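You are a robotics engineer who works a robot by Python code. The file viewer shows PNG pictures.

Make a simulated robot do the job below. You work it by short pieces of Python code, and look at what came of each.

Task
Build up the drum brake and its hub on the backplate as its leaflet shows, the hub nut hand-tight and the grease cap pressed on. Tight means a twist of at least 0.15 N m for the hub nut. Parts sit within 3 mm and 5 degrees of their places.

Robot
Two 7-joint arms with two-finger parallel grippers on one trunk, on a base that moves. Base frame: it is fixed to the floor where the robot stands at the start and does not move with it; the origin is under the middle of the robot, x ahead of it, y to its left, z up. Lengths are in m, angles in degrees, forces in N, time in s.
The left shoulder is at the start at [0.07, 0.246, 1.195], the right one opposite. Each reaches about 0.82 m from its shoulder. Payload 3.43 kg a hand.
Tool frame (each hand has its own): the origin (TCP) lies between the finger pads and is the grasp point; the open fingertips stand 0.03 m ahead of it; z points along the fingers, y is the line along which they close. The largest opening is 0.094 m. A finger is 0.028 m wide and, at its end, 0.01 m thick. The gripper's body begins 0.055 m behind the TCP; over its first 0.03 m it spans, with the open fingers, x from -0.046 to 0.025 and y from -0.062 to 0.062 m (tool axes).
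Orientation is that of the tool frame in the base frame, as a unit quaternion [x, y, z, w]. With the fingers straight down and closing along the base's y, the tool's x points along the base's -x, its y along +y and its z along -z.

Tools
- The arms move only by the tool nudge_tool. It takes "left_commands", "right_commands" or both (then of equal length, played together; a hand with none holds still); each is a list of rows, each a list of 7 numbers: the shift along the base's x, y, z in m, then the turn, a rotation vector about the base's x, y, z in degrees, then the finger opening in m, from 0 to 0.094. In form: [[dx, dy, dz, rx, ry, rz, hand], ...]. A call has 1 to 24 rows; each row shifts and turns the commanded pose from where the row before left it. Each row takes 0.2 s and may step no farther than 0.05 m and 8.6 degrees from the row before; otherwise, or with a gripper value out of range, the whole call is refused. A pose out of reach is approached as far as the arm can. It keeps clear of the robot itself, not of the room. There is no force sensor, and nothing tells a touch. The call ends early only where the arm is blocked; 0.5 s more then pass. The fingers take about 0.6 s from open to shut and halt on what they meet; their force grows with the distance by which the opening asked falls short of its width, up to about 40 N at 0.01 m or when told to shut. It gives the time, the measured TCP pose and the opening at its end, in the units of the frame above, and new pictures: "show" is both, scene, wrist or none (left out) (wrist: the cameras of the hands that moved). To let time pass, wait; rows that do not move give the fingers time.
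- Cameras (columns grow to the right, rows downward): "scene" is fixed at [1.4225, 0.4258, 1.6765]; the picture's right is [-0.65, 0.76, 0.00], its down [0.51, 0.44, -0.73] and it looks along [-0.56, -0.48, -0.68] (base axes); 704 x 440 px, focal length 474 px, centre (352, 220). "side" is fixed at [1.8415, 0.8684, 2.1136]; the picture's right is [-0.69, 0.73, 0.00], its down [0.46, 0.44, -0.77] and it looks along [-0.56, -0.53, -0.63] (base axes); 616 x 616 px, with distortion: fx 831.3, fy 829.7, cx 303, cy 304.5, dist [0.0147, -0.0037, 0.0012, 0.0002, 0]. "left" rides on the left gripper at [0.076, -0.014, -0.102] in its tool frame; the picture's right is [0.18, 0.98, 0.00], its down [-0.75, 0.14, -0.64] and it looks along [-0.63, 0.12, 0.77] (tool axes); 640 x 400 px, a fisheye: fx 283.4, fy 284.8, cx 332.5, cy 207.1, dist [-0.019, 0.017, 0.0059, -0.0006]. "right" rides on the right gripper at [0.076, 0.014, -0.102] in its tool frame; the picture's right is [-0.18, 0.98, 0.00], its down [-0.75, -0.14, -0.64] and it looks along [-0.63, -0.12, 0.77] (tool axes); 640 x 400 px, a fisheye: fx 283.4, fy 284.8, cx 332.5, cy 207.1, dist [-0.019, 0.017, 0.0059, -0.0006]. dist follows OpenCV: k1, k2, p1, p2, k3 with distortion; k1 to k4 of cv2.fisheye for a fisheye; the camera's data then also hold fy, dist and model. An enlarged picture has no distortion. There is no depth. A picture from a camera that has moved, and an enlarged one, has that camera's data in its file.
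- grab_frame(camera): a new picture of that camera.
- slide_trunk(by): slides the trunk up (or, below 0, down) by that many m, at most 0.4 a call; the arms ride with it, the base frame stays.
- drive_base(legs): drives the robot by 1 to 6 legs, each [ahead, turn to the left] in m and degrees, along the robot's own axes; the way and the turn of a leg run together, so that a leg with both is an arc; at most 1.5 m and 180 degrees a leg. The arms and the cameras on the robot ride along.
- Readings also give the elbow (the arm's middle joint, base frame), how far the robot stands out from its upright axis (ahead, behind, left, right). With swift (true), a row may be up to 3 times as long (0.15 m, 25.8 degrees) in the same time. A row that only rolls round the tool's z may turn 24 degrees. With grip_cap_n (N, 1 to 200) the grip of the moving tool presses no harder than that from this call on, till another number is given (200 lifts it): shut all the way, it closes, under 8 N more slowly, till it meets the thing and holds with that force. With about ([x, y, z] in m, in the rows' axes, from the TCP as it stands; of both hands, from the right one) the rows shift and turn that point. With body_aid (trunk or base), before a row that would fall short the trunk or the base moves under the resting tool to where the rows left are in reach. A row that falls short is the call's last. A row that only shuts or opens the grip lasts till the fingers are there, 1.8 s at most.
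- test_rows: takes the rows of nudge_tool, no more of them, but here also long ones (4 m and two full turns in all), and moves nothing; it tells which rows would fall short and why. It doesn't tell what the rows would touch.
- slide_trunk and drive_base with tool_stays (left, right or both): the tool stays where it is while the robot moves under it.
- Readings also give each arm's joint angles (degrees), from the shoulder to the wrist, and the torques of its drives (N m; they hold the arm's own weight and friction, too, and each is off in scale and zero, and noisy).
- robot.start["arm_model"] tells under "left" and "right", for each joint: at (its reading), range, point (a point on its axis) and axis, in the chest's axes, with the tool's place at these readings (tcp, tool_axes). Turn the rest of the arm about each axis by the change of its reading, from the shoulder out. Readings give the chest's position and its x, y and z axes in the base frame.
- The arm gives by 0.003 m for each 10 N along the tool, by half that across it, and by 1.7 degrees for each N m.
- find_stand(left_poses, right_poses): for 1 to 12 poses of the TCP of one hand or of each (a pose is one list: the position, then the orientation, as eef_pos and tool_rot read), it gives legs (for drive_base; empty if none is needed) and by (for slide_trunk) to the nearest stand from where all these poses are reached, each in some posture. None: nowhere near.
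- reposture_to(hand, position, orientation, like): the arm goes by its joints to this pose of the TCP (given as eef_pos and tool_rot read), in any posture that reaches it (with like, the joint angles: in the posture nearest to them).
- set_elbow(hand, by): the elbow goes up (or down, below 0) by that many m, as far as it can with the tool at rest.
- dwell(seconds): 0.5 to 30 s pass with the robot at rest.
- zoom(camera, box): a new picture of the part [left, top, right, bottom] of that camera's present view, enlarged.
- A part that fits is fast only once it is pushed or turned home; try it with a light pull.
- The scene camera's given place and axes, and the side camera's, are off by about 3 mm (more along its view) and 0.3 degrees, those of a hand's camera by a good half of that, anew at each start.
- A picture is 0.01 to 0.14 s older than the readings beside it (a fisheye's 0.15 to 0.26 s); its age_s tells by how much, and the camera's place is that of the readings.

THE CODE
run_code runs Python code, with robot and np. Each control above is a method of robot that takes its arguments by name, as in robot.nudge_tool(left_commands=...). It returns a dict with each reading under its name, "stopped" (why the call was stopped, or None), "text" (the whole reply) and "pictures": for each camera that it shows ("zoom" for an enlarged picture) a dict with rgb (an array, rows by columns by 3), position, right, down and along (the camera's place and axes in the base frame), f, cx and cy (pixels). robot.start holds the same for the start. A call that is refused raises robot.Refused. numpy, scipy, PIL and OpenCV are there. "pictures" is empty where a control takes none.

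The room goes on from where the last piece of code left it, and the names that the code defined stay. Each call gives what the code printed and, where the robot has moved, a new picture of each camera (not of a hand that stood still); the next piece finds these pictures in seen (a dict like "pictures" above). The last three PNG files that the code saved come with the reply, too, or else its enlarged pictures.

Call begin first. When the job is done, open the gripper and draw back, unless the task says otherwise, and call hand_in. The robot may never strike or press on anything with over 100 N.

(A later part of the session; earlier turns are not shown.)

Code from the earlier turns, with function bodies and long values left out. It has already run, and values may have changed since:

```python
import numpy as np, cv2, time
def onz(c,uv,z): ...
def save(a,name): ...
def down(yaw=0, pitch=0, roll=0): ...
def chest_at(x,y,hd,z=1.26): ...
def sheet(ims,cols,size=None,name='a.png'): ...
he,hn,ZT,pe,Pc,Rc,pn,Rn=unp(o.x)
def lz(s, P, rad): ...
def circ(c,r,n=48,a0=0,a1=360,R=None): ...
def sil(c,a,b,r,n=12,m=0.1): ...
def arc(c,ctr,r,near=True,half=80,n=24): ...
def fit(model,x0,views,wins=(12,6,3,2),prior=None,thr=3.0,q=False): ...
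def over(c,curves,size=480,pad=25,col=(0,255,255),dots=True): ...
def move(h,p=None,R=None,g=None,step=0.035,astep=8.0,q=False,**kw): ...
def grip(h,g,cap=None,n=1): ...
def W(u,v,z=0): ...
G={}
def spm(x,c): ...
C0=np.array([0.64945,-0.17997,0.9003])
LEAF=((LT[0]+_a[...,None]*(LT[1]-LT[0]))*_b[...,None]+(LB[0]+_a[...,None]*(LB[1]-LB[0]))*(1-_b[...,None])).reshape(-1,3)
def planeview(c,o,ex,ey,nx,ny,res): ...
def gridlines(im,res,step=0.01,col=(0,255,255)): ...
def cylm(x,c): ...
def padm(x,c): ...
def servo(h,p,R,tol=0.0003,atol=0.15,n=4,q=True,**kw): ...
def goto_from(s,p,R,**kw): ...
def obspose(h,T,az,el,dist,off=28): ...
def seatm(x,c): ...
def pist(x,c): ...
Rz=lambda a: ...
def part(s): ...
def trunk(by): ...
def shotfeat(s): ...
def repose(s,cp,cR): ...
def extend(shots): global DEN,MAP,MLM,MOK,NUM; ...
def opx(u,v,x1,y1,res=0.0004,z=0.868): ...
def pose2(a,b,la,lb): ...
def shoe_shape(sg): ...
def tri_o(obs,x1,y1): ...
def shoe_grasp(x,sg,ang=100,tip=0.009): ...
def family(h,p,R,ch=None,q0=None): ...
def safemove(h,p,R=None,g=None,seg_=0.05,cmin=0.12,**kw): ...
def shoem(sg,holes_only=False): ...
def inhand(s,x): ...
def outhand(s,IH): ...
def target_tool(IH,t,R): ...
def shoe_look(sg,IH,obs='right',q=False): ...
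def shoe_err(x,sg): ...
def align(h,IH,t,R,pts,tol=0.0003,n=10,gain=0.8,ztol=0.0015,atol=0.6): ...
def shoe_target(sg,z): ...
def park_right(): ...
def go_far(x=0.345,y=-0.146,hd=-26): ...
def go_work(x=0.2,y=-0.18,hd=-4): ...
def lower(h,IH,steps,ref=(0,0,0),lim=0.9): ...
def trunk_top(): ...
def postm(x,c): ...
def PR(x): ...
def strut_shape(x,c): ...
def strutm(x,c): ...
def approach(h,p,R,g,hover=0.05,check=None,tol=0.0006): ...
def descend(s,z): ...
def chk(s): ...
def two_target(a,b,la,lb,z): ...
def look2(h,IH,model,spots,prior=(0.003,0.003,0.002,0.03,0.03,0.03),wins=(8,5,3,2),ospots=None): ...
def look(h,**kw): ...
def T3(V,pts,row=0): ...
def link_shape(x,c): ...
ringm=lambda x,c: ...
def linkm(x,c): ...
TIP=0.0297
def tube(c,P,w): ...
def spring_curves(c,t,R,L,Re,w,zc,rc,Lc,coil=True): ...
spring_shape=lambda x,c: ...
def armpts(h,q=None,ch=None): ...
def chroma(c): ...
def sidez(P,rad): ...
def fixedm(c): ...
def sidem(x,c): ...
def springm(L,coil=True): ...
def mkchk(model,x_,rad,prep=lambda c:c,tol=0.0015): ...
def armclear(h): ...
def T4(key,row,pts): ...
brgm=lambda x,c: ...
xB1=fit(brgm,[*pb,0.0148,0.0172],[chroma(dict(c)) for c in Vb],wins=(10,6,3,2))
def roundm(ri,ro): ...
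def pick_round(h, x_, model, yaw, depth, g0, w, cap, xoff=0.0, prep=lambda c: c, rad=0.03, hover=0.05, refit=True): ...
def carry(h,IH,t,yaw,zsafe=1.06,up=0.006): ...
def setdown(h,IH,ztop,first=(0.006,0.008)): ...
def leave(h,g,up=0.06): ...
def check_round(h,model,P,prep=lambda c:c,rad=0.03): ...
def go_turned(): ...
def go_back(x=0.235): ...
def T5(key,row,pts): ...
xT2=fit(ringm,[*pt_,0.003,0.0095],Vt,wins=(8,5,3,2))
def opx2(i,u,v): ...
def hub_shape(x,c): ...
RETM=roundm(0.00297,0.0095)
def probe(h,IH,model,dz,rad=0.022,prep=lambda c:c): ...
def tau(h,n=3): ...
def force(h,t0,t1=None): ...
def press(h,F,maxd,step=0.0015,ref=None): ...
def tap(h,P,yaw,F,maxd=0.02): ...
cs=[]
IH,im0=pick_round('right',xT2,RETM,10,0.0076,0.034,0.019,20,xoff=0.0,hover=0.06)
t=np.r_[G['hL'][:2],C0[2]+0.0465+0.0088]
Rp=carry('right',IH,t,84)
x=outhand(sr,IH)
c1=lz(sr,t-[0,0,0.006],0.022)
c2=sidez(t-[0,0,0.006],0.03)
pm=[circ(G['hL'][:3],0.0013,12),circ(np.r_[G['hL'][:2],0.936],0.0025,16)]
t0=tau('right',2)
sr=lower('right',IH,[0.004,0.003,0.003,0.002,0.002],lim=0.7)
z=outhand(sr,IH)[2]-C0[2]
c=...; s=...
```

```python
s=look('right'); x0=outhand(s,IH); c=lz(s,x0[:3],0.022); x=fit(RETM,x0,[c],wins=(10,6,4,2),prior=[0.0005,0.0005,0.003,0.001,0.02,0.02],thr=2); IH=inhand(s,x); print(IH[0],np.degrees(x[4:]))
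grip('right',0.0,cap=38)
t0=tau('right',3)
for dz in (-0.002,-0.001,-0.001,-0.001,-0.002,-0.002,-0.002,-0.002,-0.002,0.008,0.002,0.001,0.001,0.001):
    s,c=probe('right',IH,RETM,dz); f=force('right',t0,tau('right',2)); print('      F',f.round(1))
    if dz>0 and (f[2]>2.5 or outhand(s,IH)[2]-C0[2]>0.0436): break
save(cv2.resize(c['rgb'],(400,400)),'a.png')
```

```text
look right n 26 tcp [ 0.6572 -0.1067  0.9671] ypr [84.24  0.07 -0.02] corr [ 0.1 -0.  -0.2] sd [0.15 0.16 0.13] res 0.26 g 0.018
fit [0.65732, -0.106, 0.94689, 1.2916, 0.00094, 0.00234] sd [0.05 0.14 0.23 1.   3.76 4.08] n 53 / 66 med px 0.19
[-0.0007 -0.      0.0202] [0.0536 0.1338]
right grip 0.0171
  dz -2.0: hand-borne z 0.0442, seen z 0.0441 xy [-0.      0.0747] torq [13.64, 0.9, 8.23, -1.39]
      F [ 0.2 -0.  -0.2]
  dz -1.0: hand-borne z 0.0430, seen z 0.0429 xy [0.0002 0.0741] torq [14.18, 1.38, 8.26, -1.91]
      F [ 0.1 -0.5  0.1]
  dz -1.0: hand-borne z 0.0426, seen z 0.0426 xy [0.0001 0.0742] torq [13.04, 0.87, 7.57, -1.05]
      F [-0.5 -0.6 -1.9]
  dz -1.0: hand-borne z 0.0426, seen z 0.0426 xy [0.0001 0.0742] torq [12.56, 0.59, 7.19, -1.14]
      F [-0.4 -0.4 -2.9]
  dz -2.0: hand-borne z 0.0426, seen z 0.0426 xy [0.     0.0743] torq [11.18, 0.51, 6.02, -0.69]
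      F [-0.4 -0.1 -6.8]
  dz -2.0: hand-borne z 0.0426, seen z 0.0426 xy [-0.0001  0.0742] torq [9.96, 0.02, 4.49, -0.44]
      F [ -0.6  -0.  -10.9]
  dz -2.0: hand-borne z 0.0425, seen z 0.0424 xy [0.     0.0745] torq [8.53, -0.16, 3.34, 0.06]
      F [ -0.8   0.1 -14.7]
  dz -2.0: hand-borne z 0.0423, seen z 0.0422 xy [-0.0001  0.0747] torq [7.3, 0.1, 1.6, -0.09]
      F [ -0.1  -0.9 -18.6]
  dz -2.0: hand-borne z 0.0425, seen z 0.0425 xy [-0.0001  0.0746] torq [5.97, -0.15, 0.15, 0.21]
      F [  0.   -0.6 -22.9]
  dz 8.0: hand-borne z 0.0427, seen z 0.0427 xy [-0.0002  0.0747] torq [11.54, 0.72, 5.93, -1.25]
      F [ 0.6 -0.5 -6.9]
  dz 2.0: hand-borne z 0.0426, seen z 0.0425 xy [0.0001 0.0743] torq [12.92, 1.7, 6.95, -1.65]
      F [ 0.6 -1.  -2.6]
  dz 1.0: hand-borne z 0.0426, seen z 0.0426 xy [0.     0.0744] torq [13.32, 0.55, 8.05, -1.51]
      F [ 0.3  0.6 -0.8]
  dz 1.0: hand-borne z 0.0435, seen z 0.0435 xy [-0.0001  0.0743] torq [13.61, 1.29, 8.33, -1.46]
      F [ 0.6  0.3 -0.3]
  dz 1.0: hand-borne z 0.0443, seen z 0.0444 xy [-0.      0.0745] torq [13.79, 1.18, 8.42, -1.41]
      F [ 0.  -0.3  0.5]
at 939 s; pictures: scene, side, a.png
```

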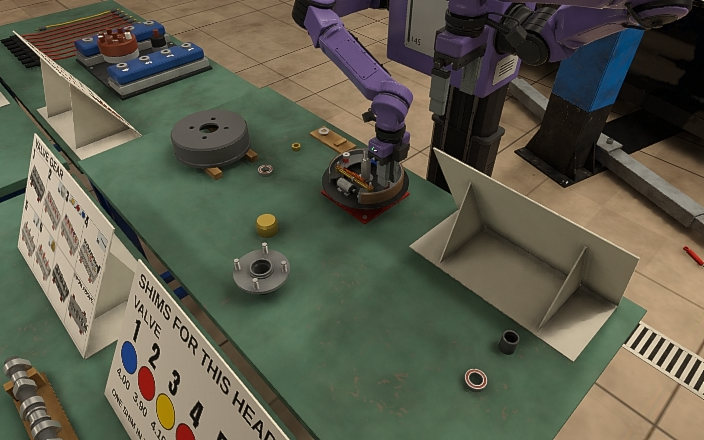

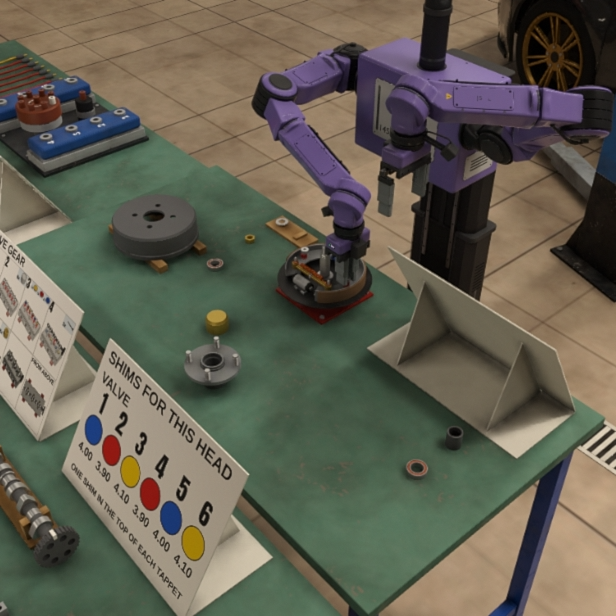

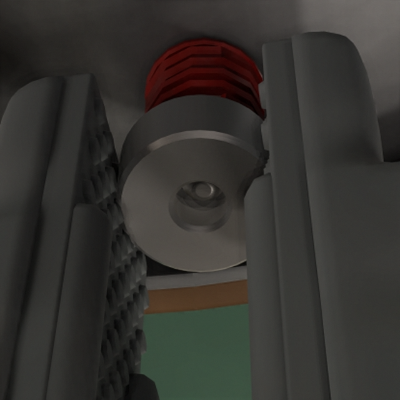

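```python
s=look('right'); print(s.keys()); x0=outhand(s,IH); print(x0, x0[2]-C0[2], G['hL'])
sheet([lz(s,x0[:3],0.03),sidez(x0[:3],0.05)],2,(480,480))
```

```text
look right n 26 tcp [ 0.6572 -0.1066  0.9648] ypr [84.21  0.06  0.01] corr [ 0.5  0.3 -0.5] sd [0.16 0.18 0.14] res 0.43 g 0.0171
dict_keys(['h', 'cp', 'cR', 'p', 'R', 'full', 'z', 'n', 'g', 'sd'])
[ 0.6573 -0.1059  0.9447  1.2912  0.0009  0.0029] 0.04436073110603467 [ 0.6572 -0.1061  0.9425  0.0013  0.0025]
at 940 s; pictures: scene, side, a.png
```

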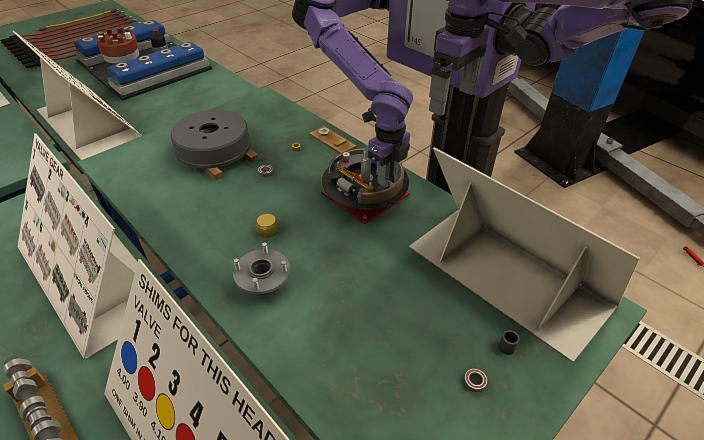

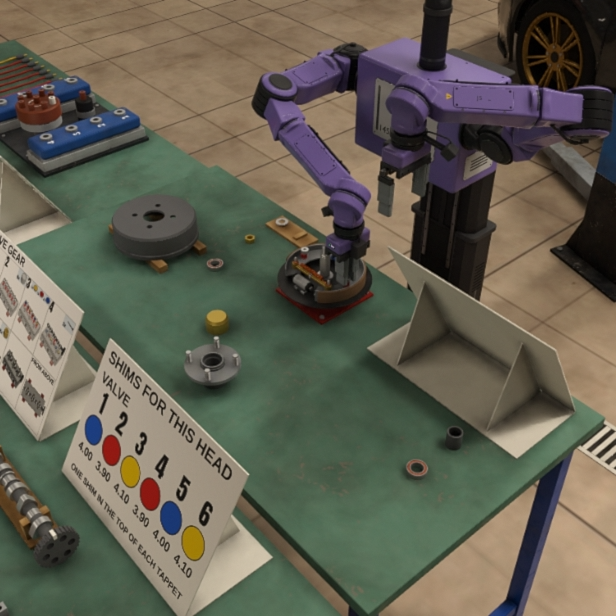

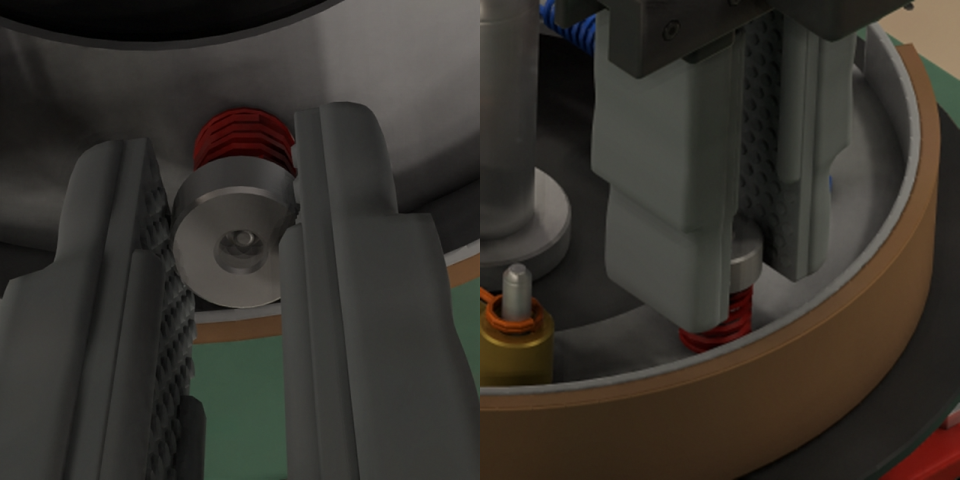

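```python
h='right'
trunk(0.012); s=look(h); x0=outhand(s,IH); c1=lz(s,x0[:3],0.03)
x=fit(RETM,x0,[c1],wins=(10,6,4,2),prior=[0.001,0.001,0.0003,0.001,0.01,0.01],thr=2); print(((x-x0)*1000).round(2), (x[:2]-G['hL'][:2])*1000, x[2]-C0[2])
sheet([over(c1,RETM(x,c1),480,pad=200),sidez(x0[:3]-[0,0,0.01],0.04)],2,(480,480))
```

```text
look right n 29 tcp [ 0.6574 -0.1063  0.9769] ypr [84.21  0.04 -0.03] corr [-0.2  0.6 -0.8] sd [0.15 0.16 0.14] res 0.41 g 0.0171
fit [0.65749, -0.10555, 0.9567, 1.29111, 0.00425, 0.00209] sd [0.05 0.13 0.21 1.   3.93 5.09] n 53 / 66 med px 0.13
[-0.    0.07 -0.02  0.    3.86 -0.25] [0.2453 0.5444] 0.05639965174580319
at 941 s; pictures: scene, right, left, side, a.png
```

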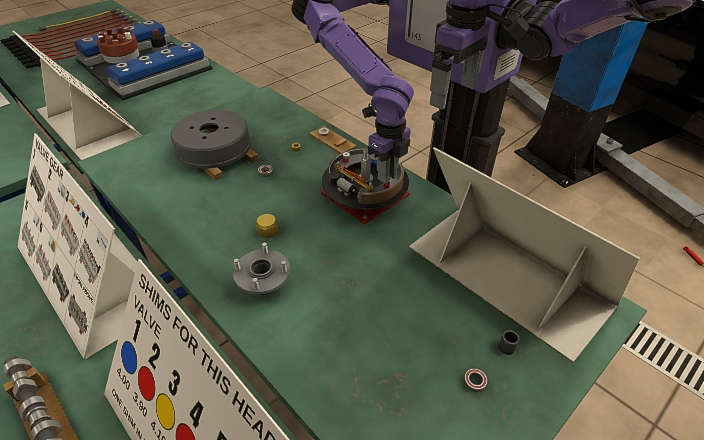

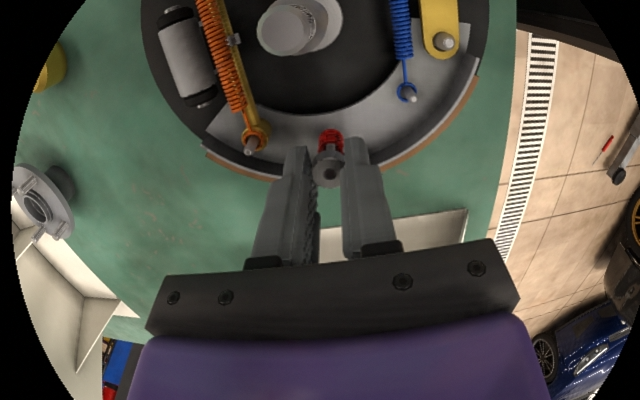

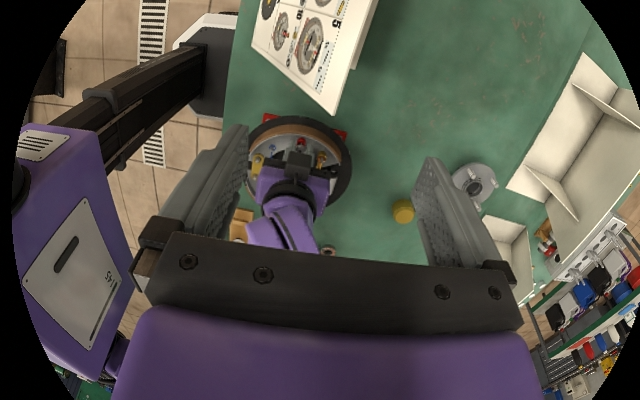

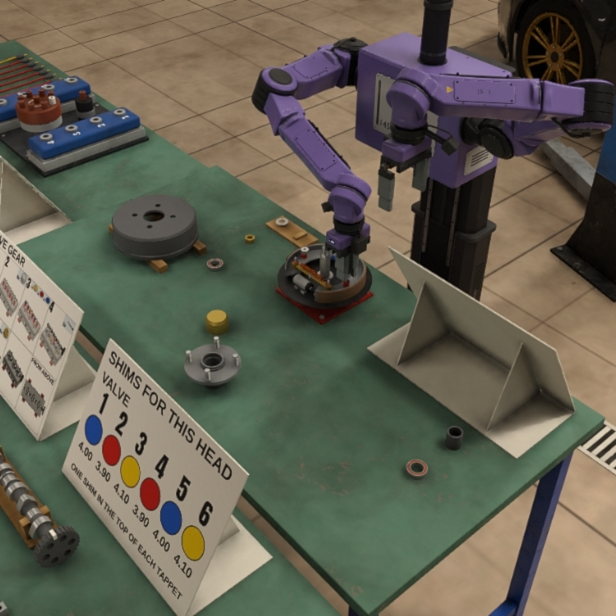

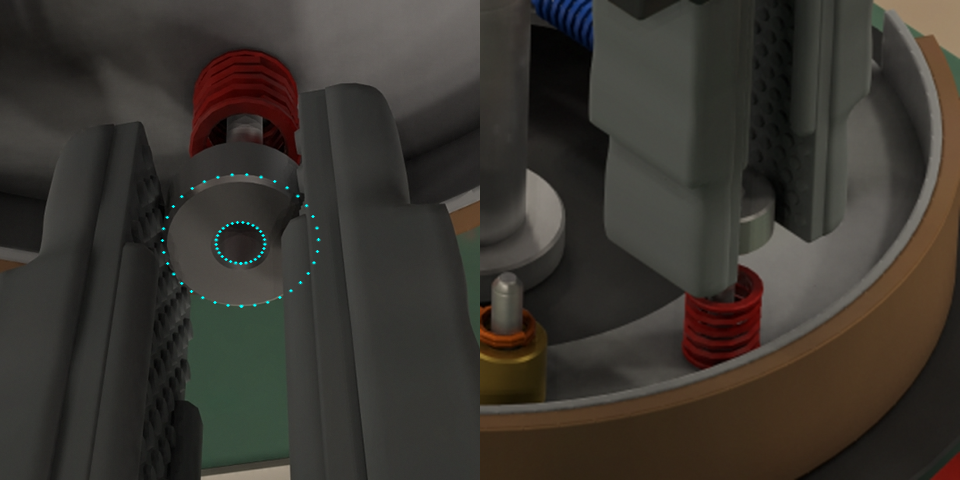

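```python
s=lower(h,IH,[0.004,0.004,0.003,0.002])
t0=tau(h,3)
for i in range(6):
    trunk(-0.0015); s=look(h,q=True); print('z %.4f'%(outhand(s,IH)[2]-C0[2]),force(h,t0,tau(h,2)).round(1))
    if -force(h,t0)[2]>14: break
nd=i+1
for i in range(nd+2):
    trunk(0.0015); s=look(h,q=True); f=force(h,t0,tau(h,2)); z=outhand(s,IH)[2]-C0[2]; print('up z %.4f'%z,f.round(1))
    if f[2]>2.5 or z>0.0440: break
```

```text
down 4.0 moved [ 0.13  0.06 -4.52] lag -0.52 z 0.0521 n 28
  down 8.0 moved [ 0.   -0.34 -8.54] lag -0.54 z 0.0480 n 26
  down 11.0 moved [ -0.19  -0.42 -11.63] lag -0.63 z 0.0450 n 26
  down 13.0 moved [ -0.23  -0.05 -12.82] lag 0.18 z 0.0438 n 26
z 0.0431 [ 0.8  1.2 -3.3]
z 0.0428 [-0.6  0.1 -4.6]
z 0.0429 [-0.8  0.  -8.8]
z 0.0428 [ -0.8   0.6 -10.7]
z 0.0428 [ -0.9   0.5 -15. ]
up z 0.0429 [ -0.9   0.5 -12.8]
up z 0.0429 [-0.6  0.5 -8.7]
up z 0.0429 [-0.6  0.5 -6.6]
up z 0.0429 [-0.4  0.2 -2.8]
up z 0.0428 [-0.1  0.1 -0.2]
up z 0.0427 [0.9 0.7 5.8]
at 973 s; pictures: scene, right, left, side
```

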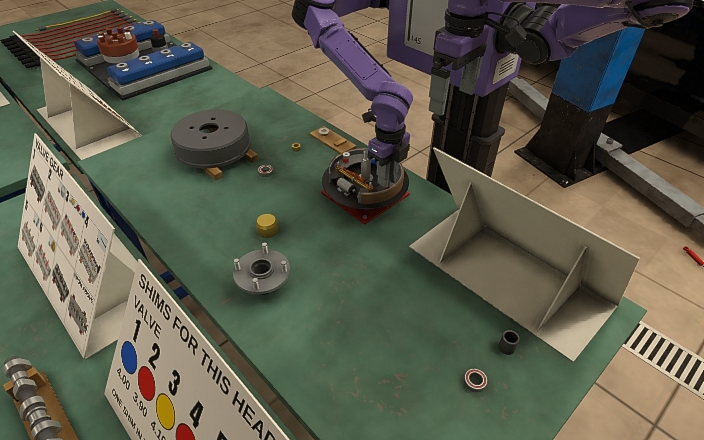

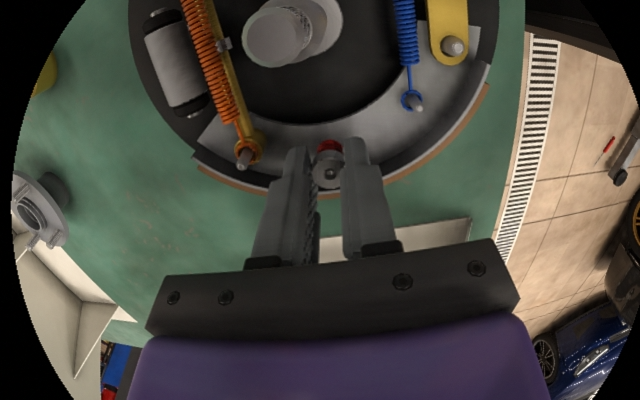

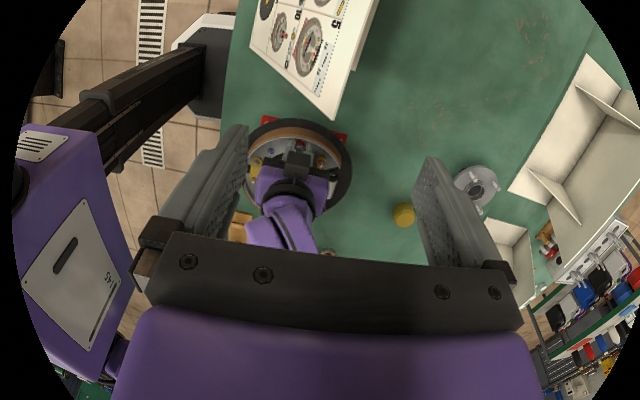

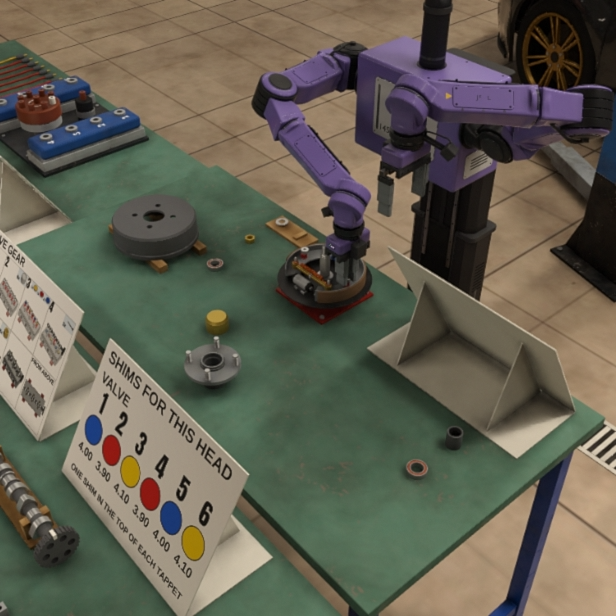

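```python
s=look(h,q=True); print('z %.4f'%(outhand(s,IH)[2]-C0[2]),force(h,t0,tau(h,1)).round(1))
trunk(-0.003); s=look(h,q=True); print('z %.4f'%(outhand(s,IH)[2]-C0[2]),force(h,t0,tau(h,1)).round(1))
leave('right',0.025)
x,ims=check_round('right',RETM,np.r_[G['hL'][:2],C0[2]+0.0427])
x2,ims2=check_round('right',RETM,np.r_[G['hR'][:2],C0[2]+0.0427])
sheet(ims+ims2,2,(400,400))
```

```text
z 0.0428 [1.3 0.8 5.3]
z 0.0428 [ 0.1  0.2 -2.2]
right grip 0.0242
right grip 0.0934
look right n 26 tcp [ 0.657  -0.1066  1.0405] ypr [84.23  0.08 -0.03] corr [-0.6 -0.4  0.9] sd [0.17 0.23 0.16] res 0.27 g 0.0934
fit [0.65702, -0.10622, 0.94315, -0.0, 0.00308, 0.00396] sd [0.01 0.01 0.02 1.   3.06 3.37] n 130 / 132 med px 0.24
  off [-0.23 -0.13  0.15] tilt [0.2 0.2]
look right n 26 tcp [ 0.6569 -0.1064  1.0404] ypr [84.22  0.07 -0.05] corr [-0.5 -0.1  0.5] sd [0.18 0.23 0.16] res 0.30 g 0.0934
fit [0.64079, -0.25439, 0.94245, 0.0, -9e-05, 0.00861] sd [1.28 1.2  1.26 1.   5.06 3.77] n 59 / 132 med px 0.40
  off [-0.79 -0.55 -0.55] tilt [-0.   0.5]
at 981 s; pictures: scene, right, left, side, a.png
```

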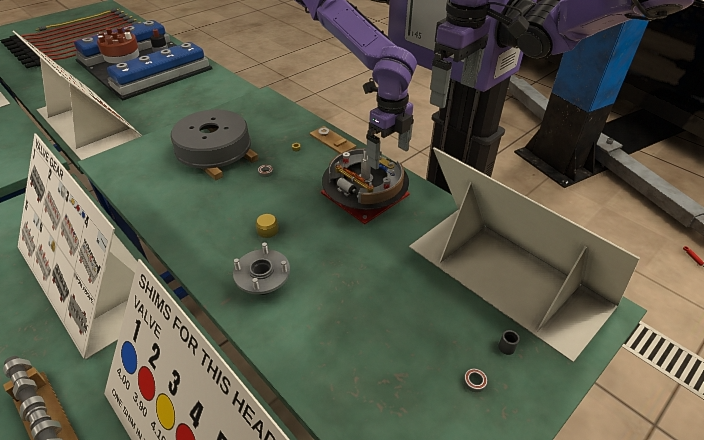

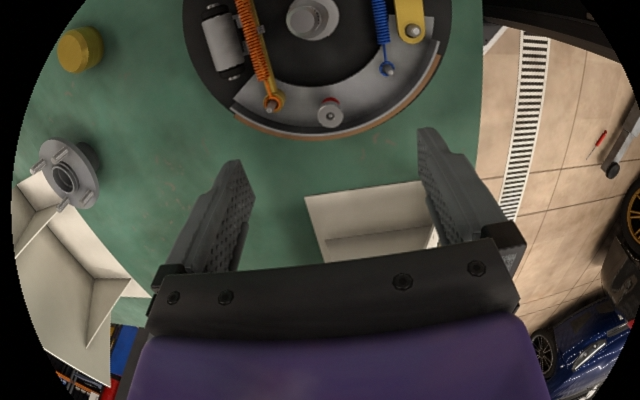

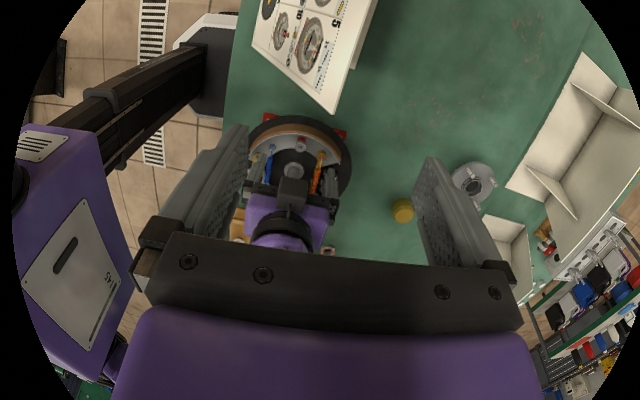

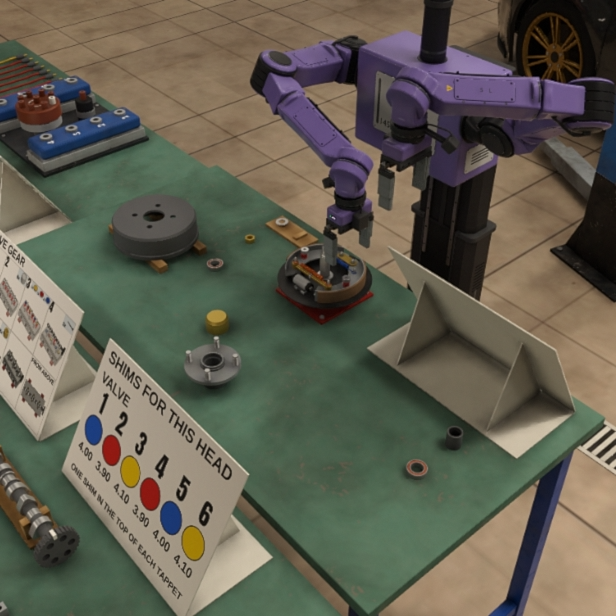

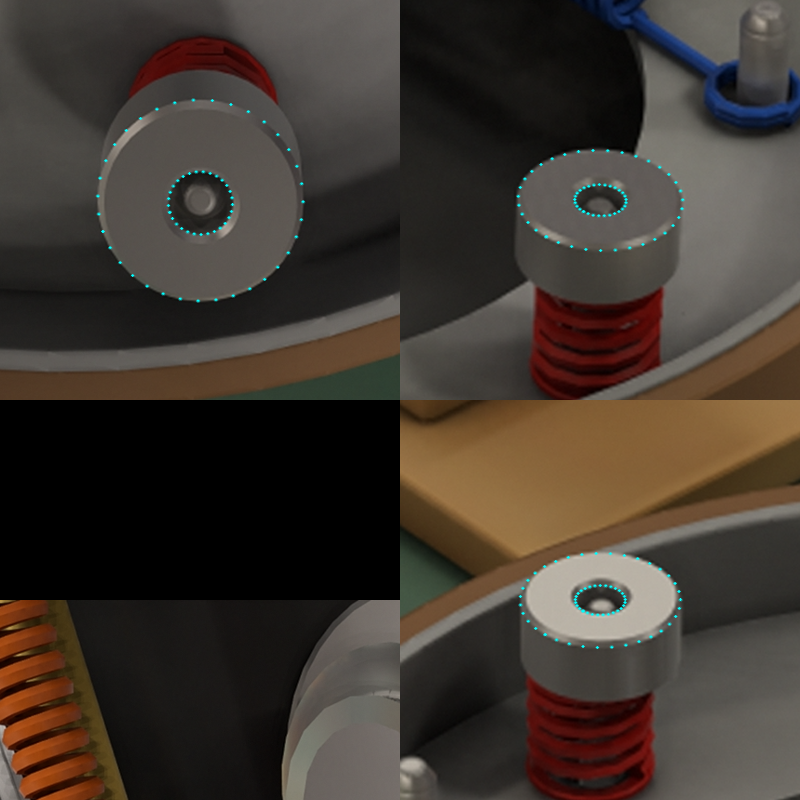

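```python
x_=np.r_[G['hR'][:2],C0[2]+0.0427,0,0,0]; Rg=down(84); pg=x_[:3]+[0,0,TIP-0.008]
s=approach(h,pg,Rg,0.028,hover=0.05,check=mkchk(RETM,x_,0.025),tol=0.0004)
s=descend(s,pg[2]); print('err',((pg-s['p'])*1000).round(2)); IH=inhand(s,x_)
t0=tau(h,3); grip(h,0.022); grip(h,0.0,cap=20); print(force(h,t0,tau(h,2)).round(1))
for i in range(4):
    trunk(0.0008); s=look(h,q=True); f=force(h,t0,tau(h,2)); z=outhand(s,IH)[2]-C0[2]; print('up z %.4f'%z,f.round(1))
    if f[2]>2.5 or z>0.0445: break
c=lz(s,x_[:3],0.025); sheet([c,sidez(x_[:3],0.035)],2,(400,400))
```

```text
right pos [ 0.6437 -0.2541  1.0108] ypr [83.84  0.08  0.09] err [ 2.1 -0.3 -3.9] g 0.0279 q [104  26  67 111 -60 -83  17] el [ 0.54 -0.56  1.31]
look right n 26 tcp [ 0.6435 -0.2548  1.0115] ypr [83.76 -0.13  0.07] corr [-0.4 -0.9 -0.9] sd [0.11 0.13 0.11] res 0.32 g 0.0279
  part shift [ -0.48  -0.1    0.42 -11.46   0.6   -0.16]
  edge share 0.97
  servo n 23 err mm [ 0.72 -0.12 -1.24] deg [ 0.13 -0.05 -0.27]
  servo n 23 err mm [ 0.91 -0.1  -0.14] deg [-0.22  0.33  0.25]
  servo n 23 err mm [ 0.21 -0.05 -0.05] deg [ 0.11 -0.06 -0.26]
  part shift [-0.48 -0.11  0.25 -3.51  0.56 -0.08]
  edge share 0.98
err [ 0.36 -0.5  -0.15]
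right grip 0.0215
right grip 0.0179
[ 0.6  0.3 -0.3]
up z 0.0424 [ 1.   0.6 -0.6]
up z 0.0424 [ 2.7 -1.2  1.9]
up z 0.0425 [ 2.6 -1.6  4.1]
at 999 s; pictures: scene, right, left, side, a.png
```

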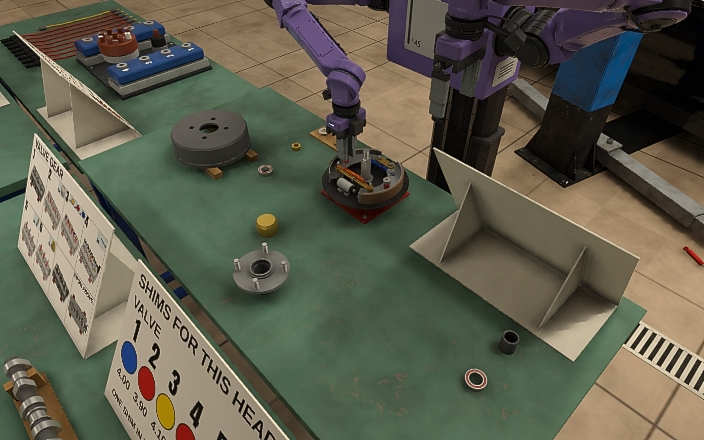

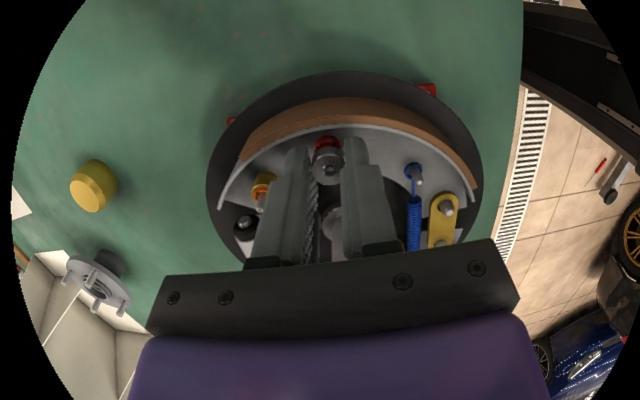

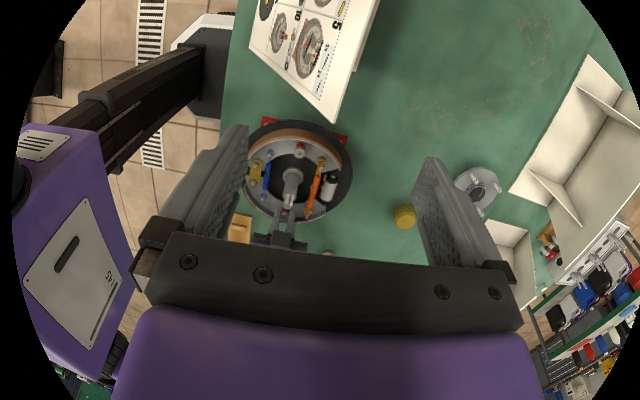

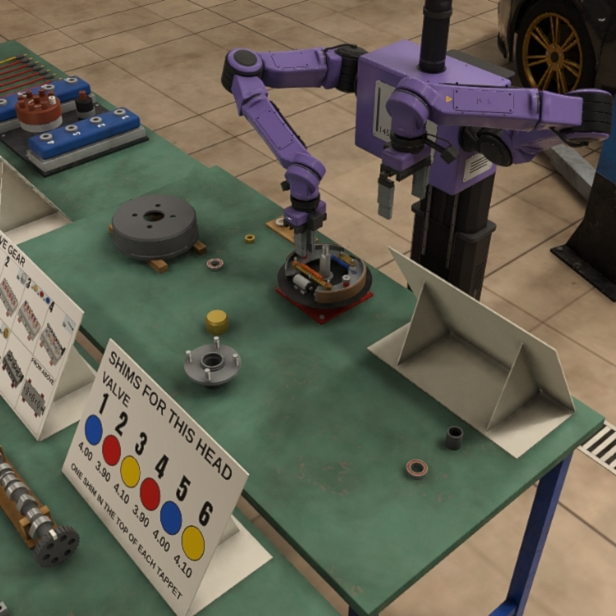

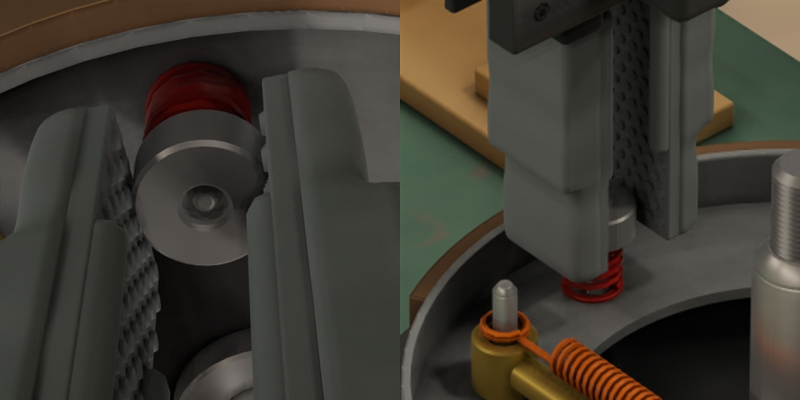

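```python
trunk(-0.004); s=look(h,q=True); print('z %.4f'%(outhand(s,IH)[2]-C0[2]),force(h,t0,tau(h,1)).round(1))
leave('right',0.025)
x,ims=check_round('right',RETM,np.r_[G['hR'][:2],C0[2]+0.0427])
park_right()
print(LEAF[[0,-1]] if hasattr(LEAF,'shape') else LEAF)
ch=chest_at(0.345,-0.146,-26)
for P in [(0.935,0.307,0.885),(0.824,0.317,0.897)]:
    for yaw in (-90,-130,-180):
        print(P,yaw); family('left',np.array(P),down(yaw),ch)
cB=sidez(np.array([0.935,0.307,0.862]),0.035); cS=sidez(np.array([0.824,0.317,0.87]),0.035); cB1=sidez(np.array([0.76,-0.454,0.862]),0.035)
sheet([cB,cS,cB1]+ims,3,(400,400))
```

```text
z 0.0424 [ 2.7 -0.8 -4.4]
right grip 0.0242
right grip 0.0942
look right n 27 tcp [ 0.6417 -0.2537  1.0463] ypr [84.25 -0.12  0.08] corr [-0.1  0.7  0.3] sd [0.14 0.14 0.13] res 0.23 g 0.0942
fit [0.64114, -0.25376, 0.94291, 0.0, 0.00685, 0.01129] sd [0.01 0.01 0.02 1.   3.23 3.42] n 128 / 132 med px 0.28
  off [-0.44  0.08 -0.09] tilt [0.4 0.6]
right pos [ 0.6183 -0.4994  1.1495] ypr [80.02  0.48  0.04] err [-1.7  0.6 -0.5] g 0.0942 q [ 127   74   65  124  -38 -114    1] el [ 0.36 -0.71  1.31]
[[0.543 0.045 0.85 ]
 [0.729 0.44  1.116]]
(0.935, 0.307, 0.885) -90
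  m 22 [148. 107.  18.  75. -75. -86. -60.] [0.62 0.31 1.18] [0.117 0.028 0.223]
  m 54 [100.  93.  48.  75. -62. -70. -65.] [0.64 0.31 1.24] [0.143 0.073 0.223]
  m 43 [ 40.  92. 104.  75. -59. -67. -67.] [0.65 0.3  1.25] [0.15  0.081 0.223]
  m 37 [ 34.  93. 110.  75. -59. -67. -67.] [0.65 0.3  1.25] [0.151 0.082 0.223]
  m 32 [ 29.  93. 115.  75. -59. -66. -67.] [0.65 0.3  1.25] [0.151 0.083 0.223]
  m 31 [ 28.  93. 116.  75. -59. -66. -67.] [0.65 0.3  1.25] [0.151 0.083 0.223]
  m 21 [ 17.  93. 126.  75. -58. -66. -67.] [0.65 0.3  1.26] [0.153 0.085 0.223]
  m 0 [ -7.  95. 147.  75. -55. -63. -69.] [0.66 0.3  1.26] [0.158 0.091 0.223]
  m 0 [ -66.  139.  144.   75.   42.  -44. -127.] [0.77 0.15 1.32] [0.182 0.17  0.223]
(0.935, 0.307, 0.885) -130
  m 29 [ 141.  102.   19.   75.  -71.  -80. -101.] [0.62 0.31 1.2 ] [0.125 0.045 0.223]
  m 47 [  45.   92.  100.   75.  -59.  -67. -107.] [0.65 0.3  1.25] [0.149 0.081 0.223]
  m 0 [  -7.   95.  147.   75.  -55.  -63. -109.] [0.66 0.3  1.26] [0.158 0.091 0.223]
  m 1 [ -64.  137.  146.   75.   36.  -43. -164.] [0.77 0.16 1.33] [0.184 0.168 0.223]
(0.935, 0.307, 0.885) -180
  m 19 [ 128.   96.   25.   75.  -66.  -74. -153.] [0.63 0.31 1.23] [0.135 0.062 0.223]
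  m 16 [  64.   92.   81.   75.  -60.  -68. -156.] [0.65 0.3  1.25] [0.148 0.079 0.223]
  m 0 [  -7.   95.  147.   75.  -55.  -63. -159.] [0.66 0.3  1.26] [0.158 0.09  0.223]
  m 0 [  -7.   95.  147.   75.  -55.  -63. -159.] [0.66 0.3  1.26] [0.158 0.09  0.223]
(0.824, 0.317, 0.897) -90
  m 23 [110. 124.  53. 100. -80. -87. -57.] [0.51 0.33 1.19] [0.222 0.007 0.112]
  m 35 [ 52. 112.  85. 100. -66. -56. -66.] [0.57 0.33 1.31] [0.227 0.049 0.112]
  m 35 [ 43. 112.  91. 100. -63. -53. -68.] [0.58 0.32 1.32] [0.227 0.054 0.112]
  m 35 [ 29. 112. 100. 100. -59. -47. -71.] [0.6  0.32 1.33] [0.227 0.06  0.112]
  m 34 [ 23. 113. 103. 100. -57. -45. -73.] [0.6  0.31 1.34] [0.227 0.063 0.112]
  m 32 [  9. 115. 112. 100. -50. -40. -78.] [0.62 0.3  1.36] [0.227 0.07  0.112]
  m 20 [ -22.  124.  127.  100.  -18.  -27. -104.] [0.68 0.25 1.38] [0.223 0.086 0.112]
  m 17 [ -35.  130.  130.  100.   10.  -25. -127.] [0.71 0.21 1.39] [0.218 0.093 0.112]
  m 17 [ -32.  128.  130.  100.    3.  -25. -121.] [0.7  0.22 1.39] [0.219 0.092 0.112]
(0.824, 0.317, 0.897) -130
  m 35 [  32.  112.   97.  100.  -60.  -49. -110.] [0.59 0.32 1.33] [0.227 0.059 0.112]
  m 5 [-56. 142. 131. 100.  61. -35. 161.] [0.76 0.14 1.37] [0.202 0.103 0.112]
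  m 7 [-53. 140. 131. 100.  54. -33. 164.] [0.75 0.15 1.37] [0.206 0.101 0.112]
  m 0 [-47. 137. 131. 100.  41. -29. 172.] [0.74 0.17 1.38] [0.211 0.099 0.112]
  m 8 [ -34.  129.  130.  100.    7.  -25. -164.] [0.71 0.22 1.39] [0.219 0.092 0.112]
(0.824, 0.317, 0.897) -180
  m 16 [  49.  112.   86.  100.  -65.  -55. -156.] [0.57 0.33 1.31] [0.227 0.05  0.112]
  m 0 [   1.  116.  116.  100.  -45.  -36. -172.] [0.64 0.29 1.36] [0.227 0.074 0.112]
  m 6 [-53. 141. 131. 100.  56. -33. 114.] [0.76 0.15 1.37] [0.205 0.102 0.112]
  m 15 [-39. 132. 131. 100.  22. -26. 135.] [0.72 0.2  1.38] [0.216 0.095 0.112]
  m 16 [-37. 131. 130. 100.  15. -26. 139.] [0.72 0.21 1.39] [0.217 0.094 0.112]
  m 17 [-32. 128. 130. 100.   4. -25. 148.] [0.7  0.22 1.39] [0.219 0.092 0.112]
  m 17 [-34. 129. 130. 100.   7. -25. 146.] [0.71 0.22 1.39] [0.219 0.092 0.112]
at 1009 s; pictures: scene, right, left, side, a.png
```

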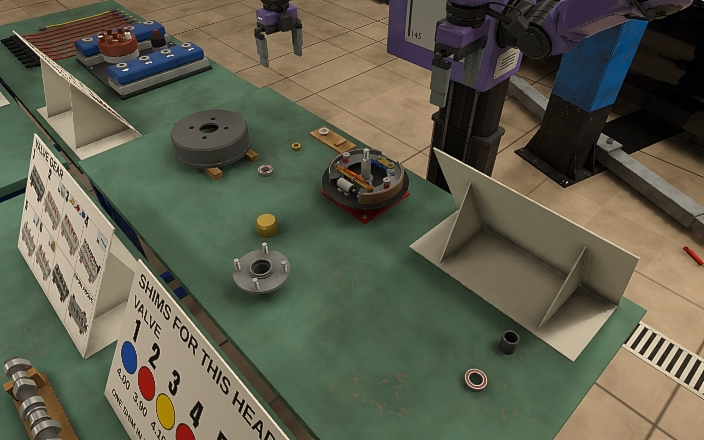

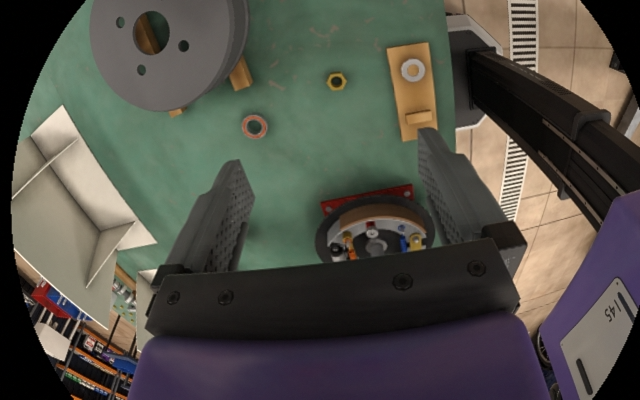

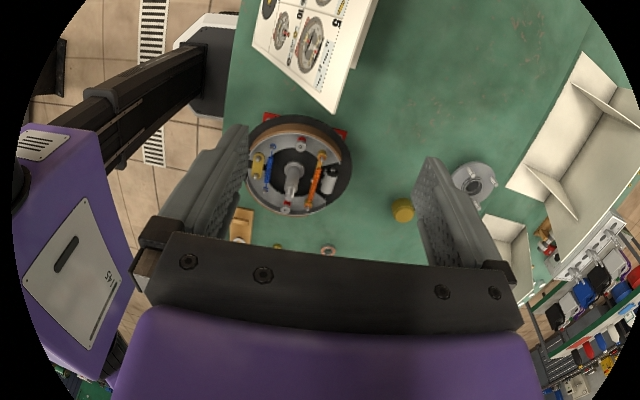

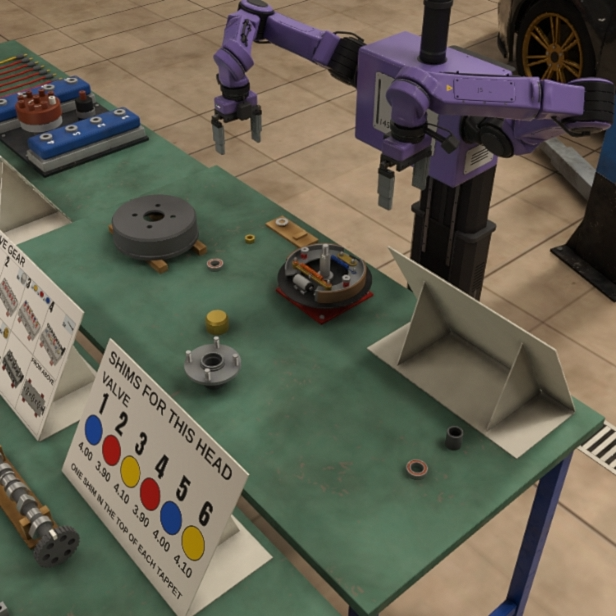

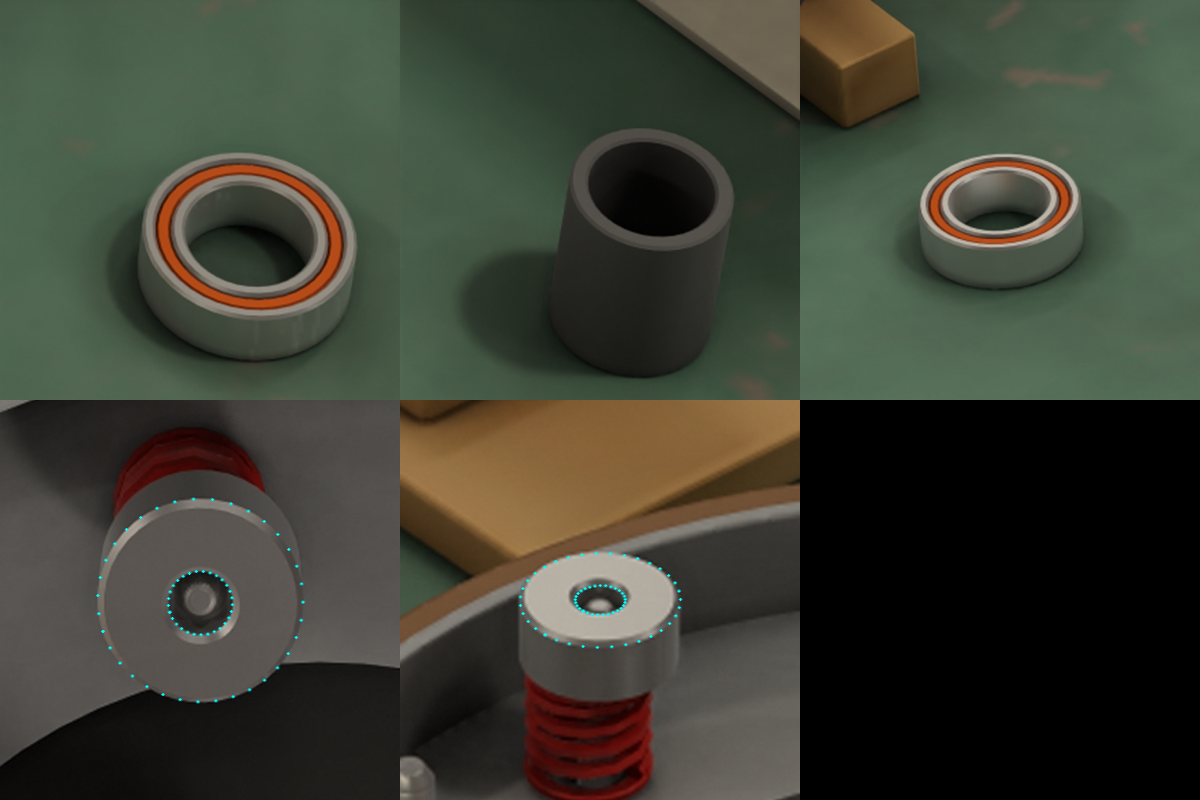

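```python
print(xB1)
def brg_full(x,c):
    return [circ(x[:3],x[3],36),circ(x[:3],x[4],36),arc(c,[x[0],x[1],ZT],x[5],True,75),arc(c,[x[0],x[1],x[2]-0.0005],x[5],False,75)]
res={}
ims=[]
for nm,c,uv in (('far',cB,(249,234)),('near',cB1,(201,200))):
    k=c['rgb'].shape[1]/400; P=onz(c,np.array(uv)*k,0.8629); print(nm,P,c['rgb'].shape)
    c=chroma(c); x=fit(brgm,np.r_[P,0.0152,0.0179],[c],wins=(8,5,3,2),prior=[1,1,0.00001,1,1],thr=2); res[nm]=x
    c.pop('sm'); ims.append(over(c,brgm(x,c),400,pad=60))
k=cS['rgb'].shape[1]/400
spm=lambda x,c:[circ(x[:3],x[3],30),arc(c,[x[0],x[1],x[2]-0.0005],x[4],False,80),arc(c,[x[0],x[1],ZT+0.0005],x[4],True,70)]+sil(c,[x[0],x[1],ZT],x[:3],x[4])
P=onz(cS,np.array([252,188])*k,0.884)
xs_=fit(spm,np.r_[P,0.0125,0.016],[cS],wins=(25,15,8,4,2),thr=2); ims.append(over(cS,spm(xs_,cS),400,pad=60))
sheet(ims,3,(400,400))
```

```text
[ 0.76   -0.4541  0.8628  0.0152  0.0179]
far [0.9357 0.3197 0.8629] (616, 616, 3)
fit [0.93601, 0.32005, 0.8629, 0.0152, 0.01782] sd [0.02 0.01 0.01 0.01 0.01] n 72 / 72 med px 0.20
near [ 0.7596 -0.4539  0.8629] (616, 616, 3)
fit [0.76041, -0.45364, 0.8629, 0.01527, 0.01779] sd [0.02 0.03 0.01 0.02 0.02] n 72 / 72 med px 0.31
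fit [0.83109, 0.33127, 0.88858, 0.01236, 0.01613] sd [0.03 0.02 0.04 0.02 0.01] n 97 / 102 med px 0.33
at 1009 s; pictures: a.png
```

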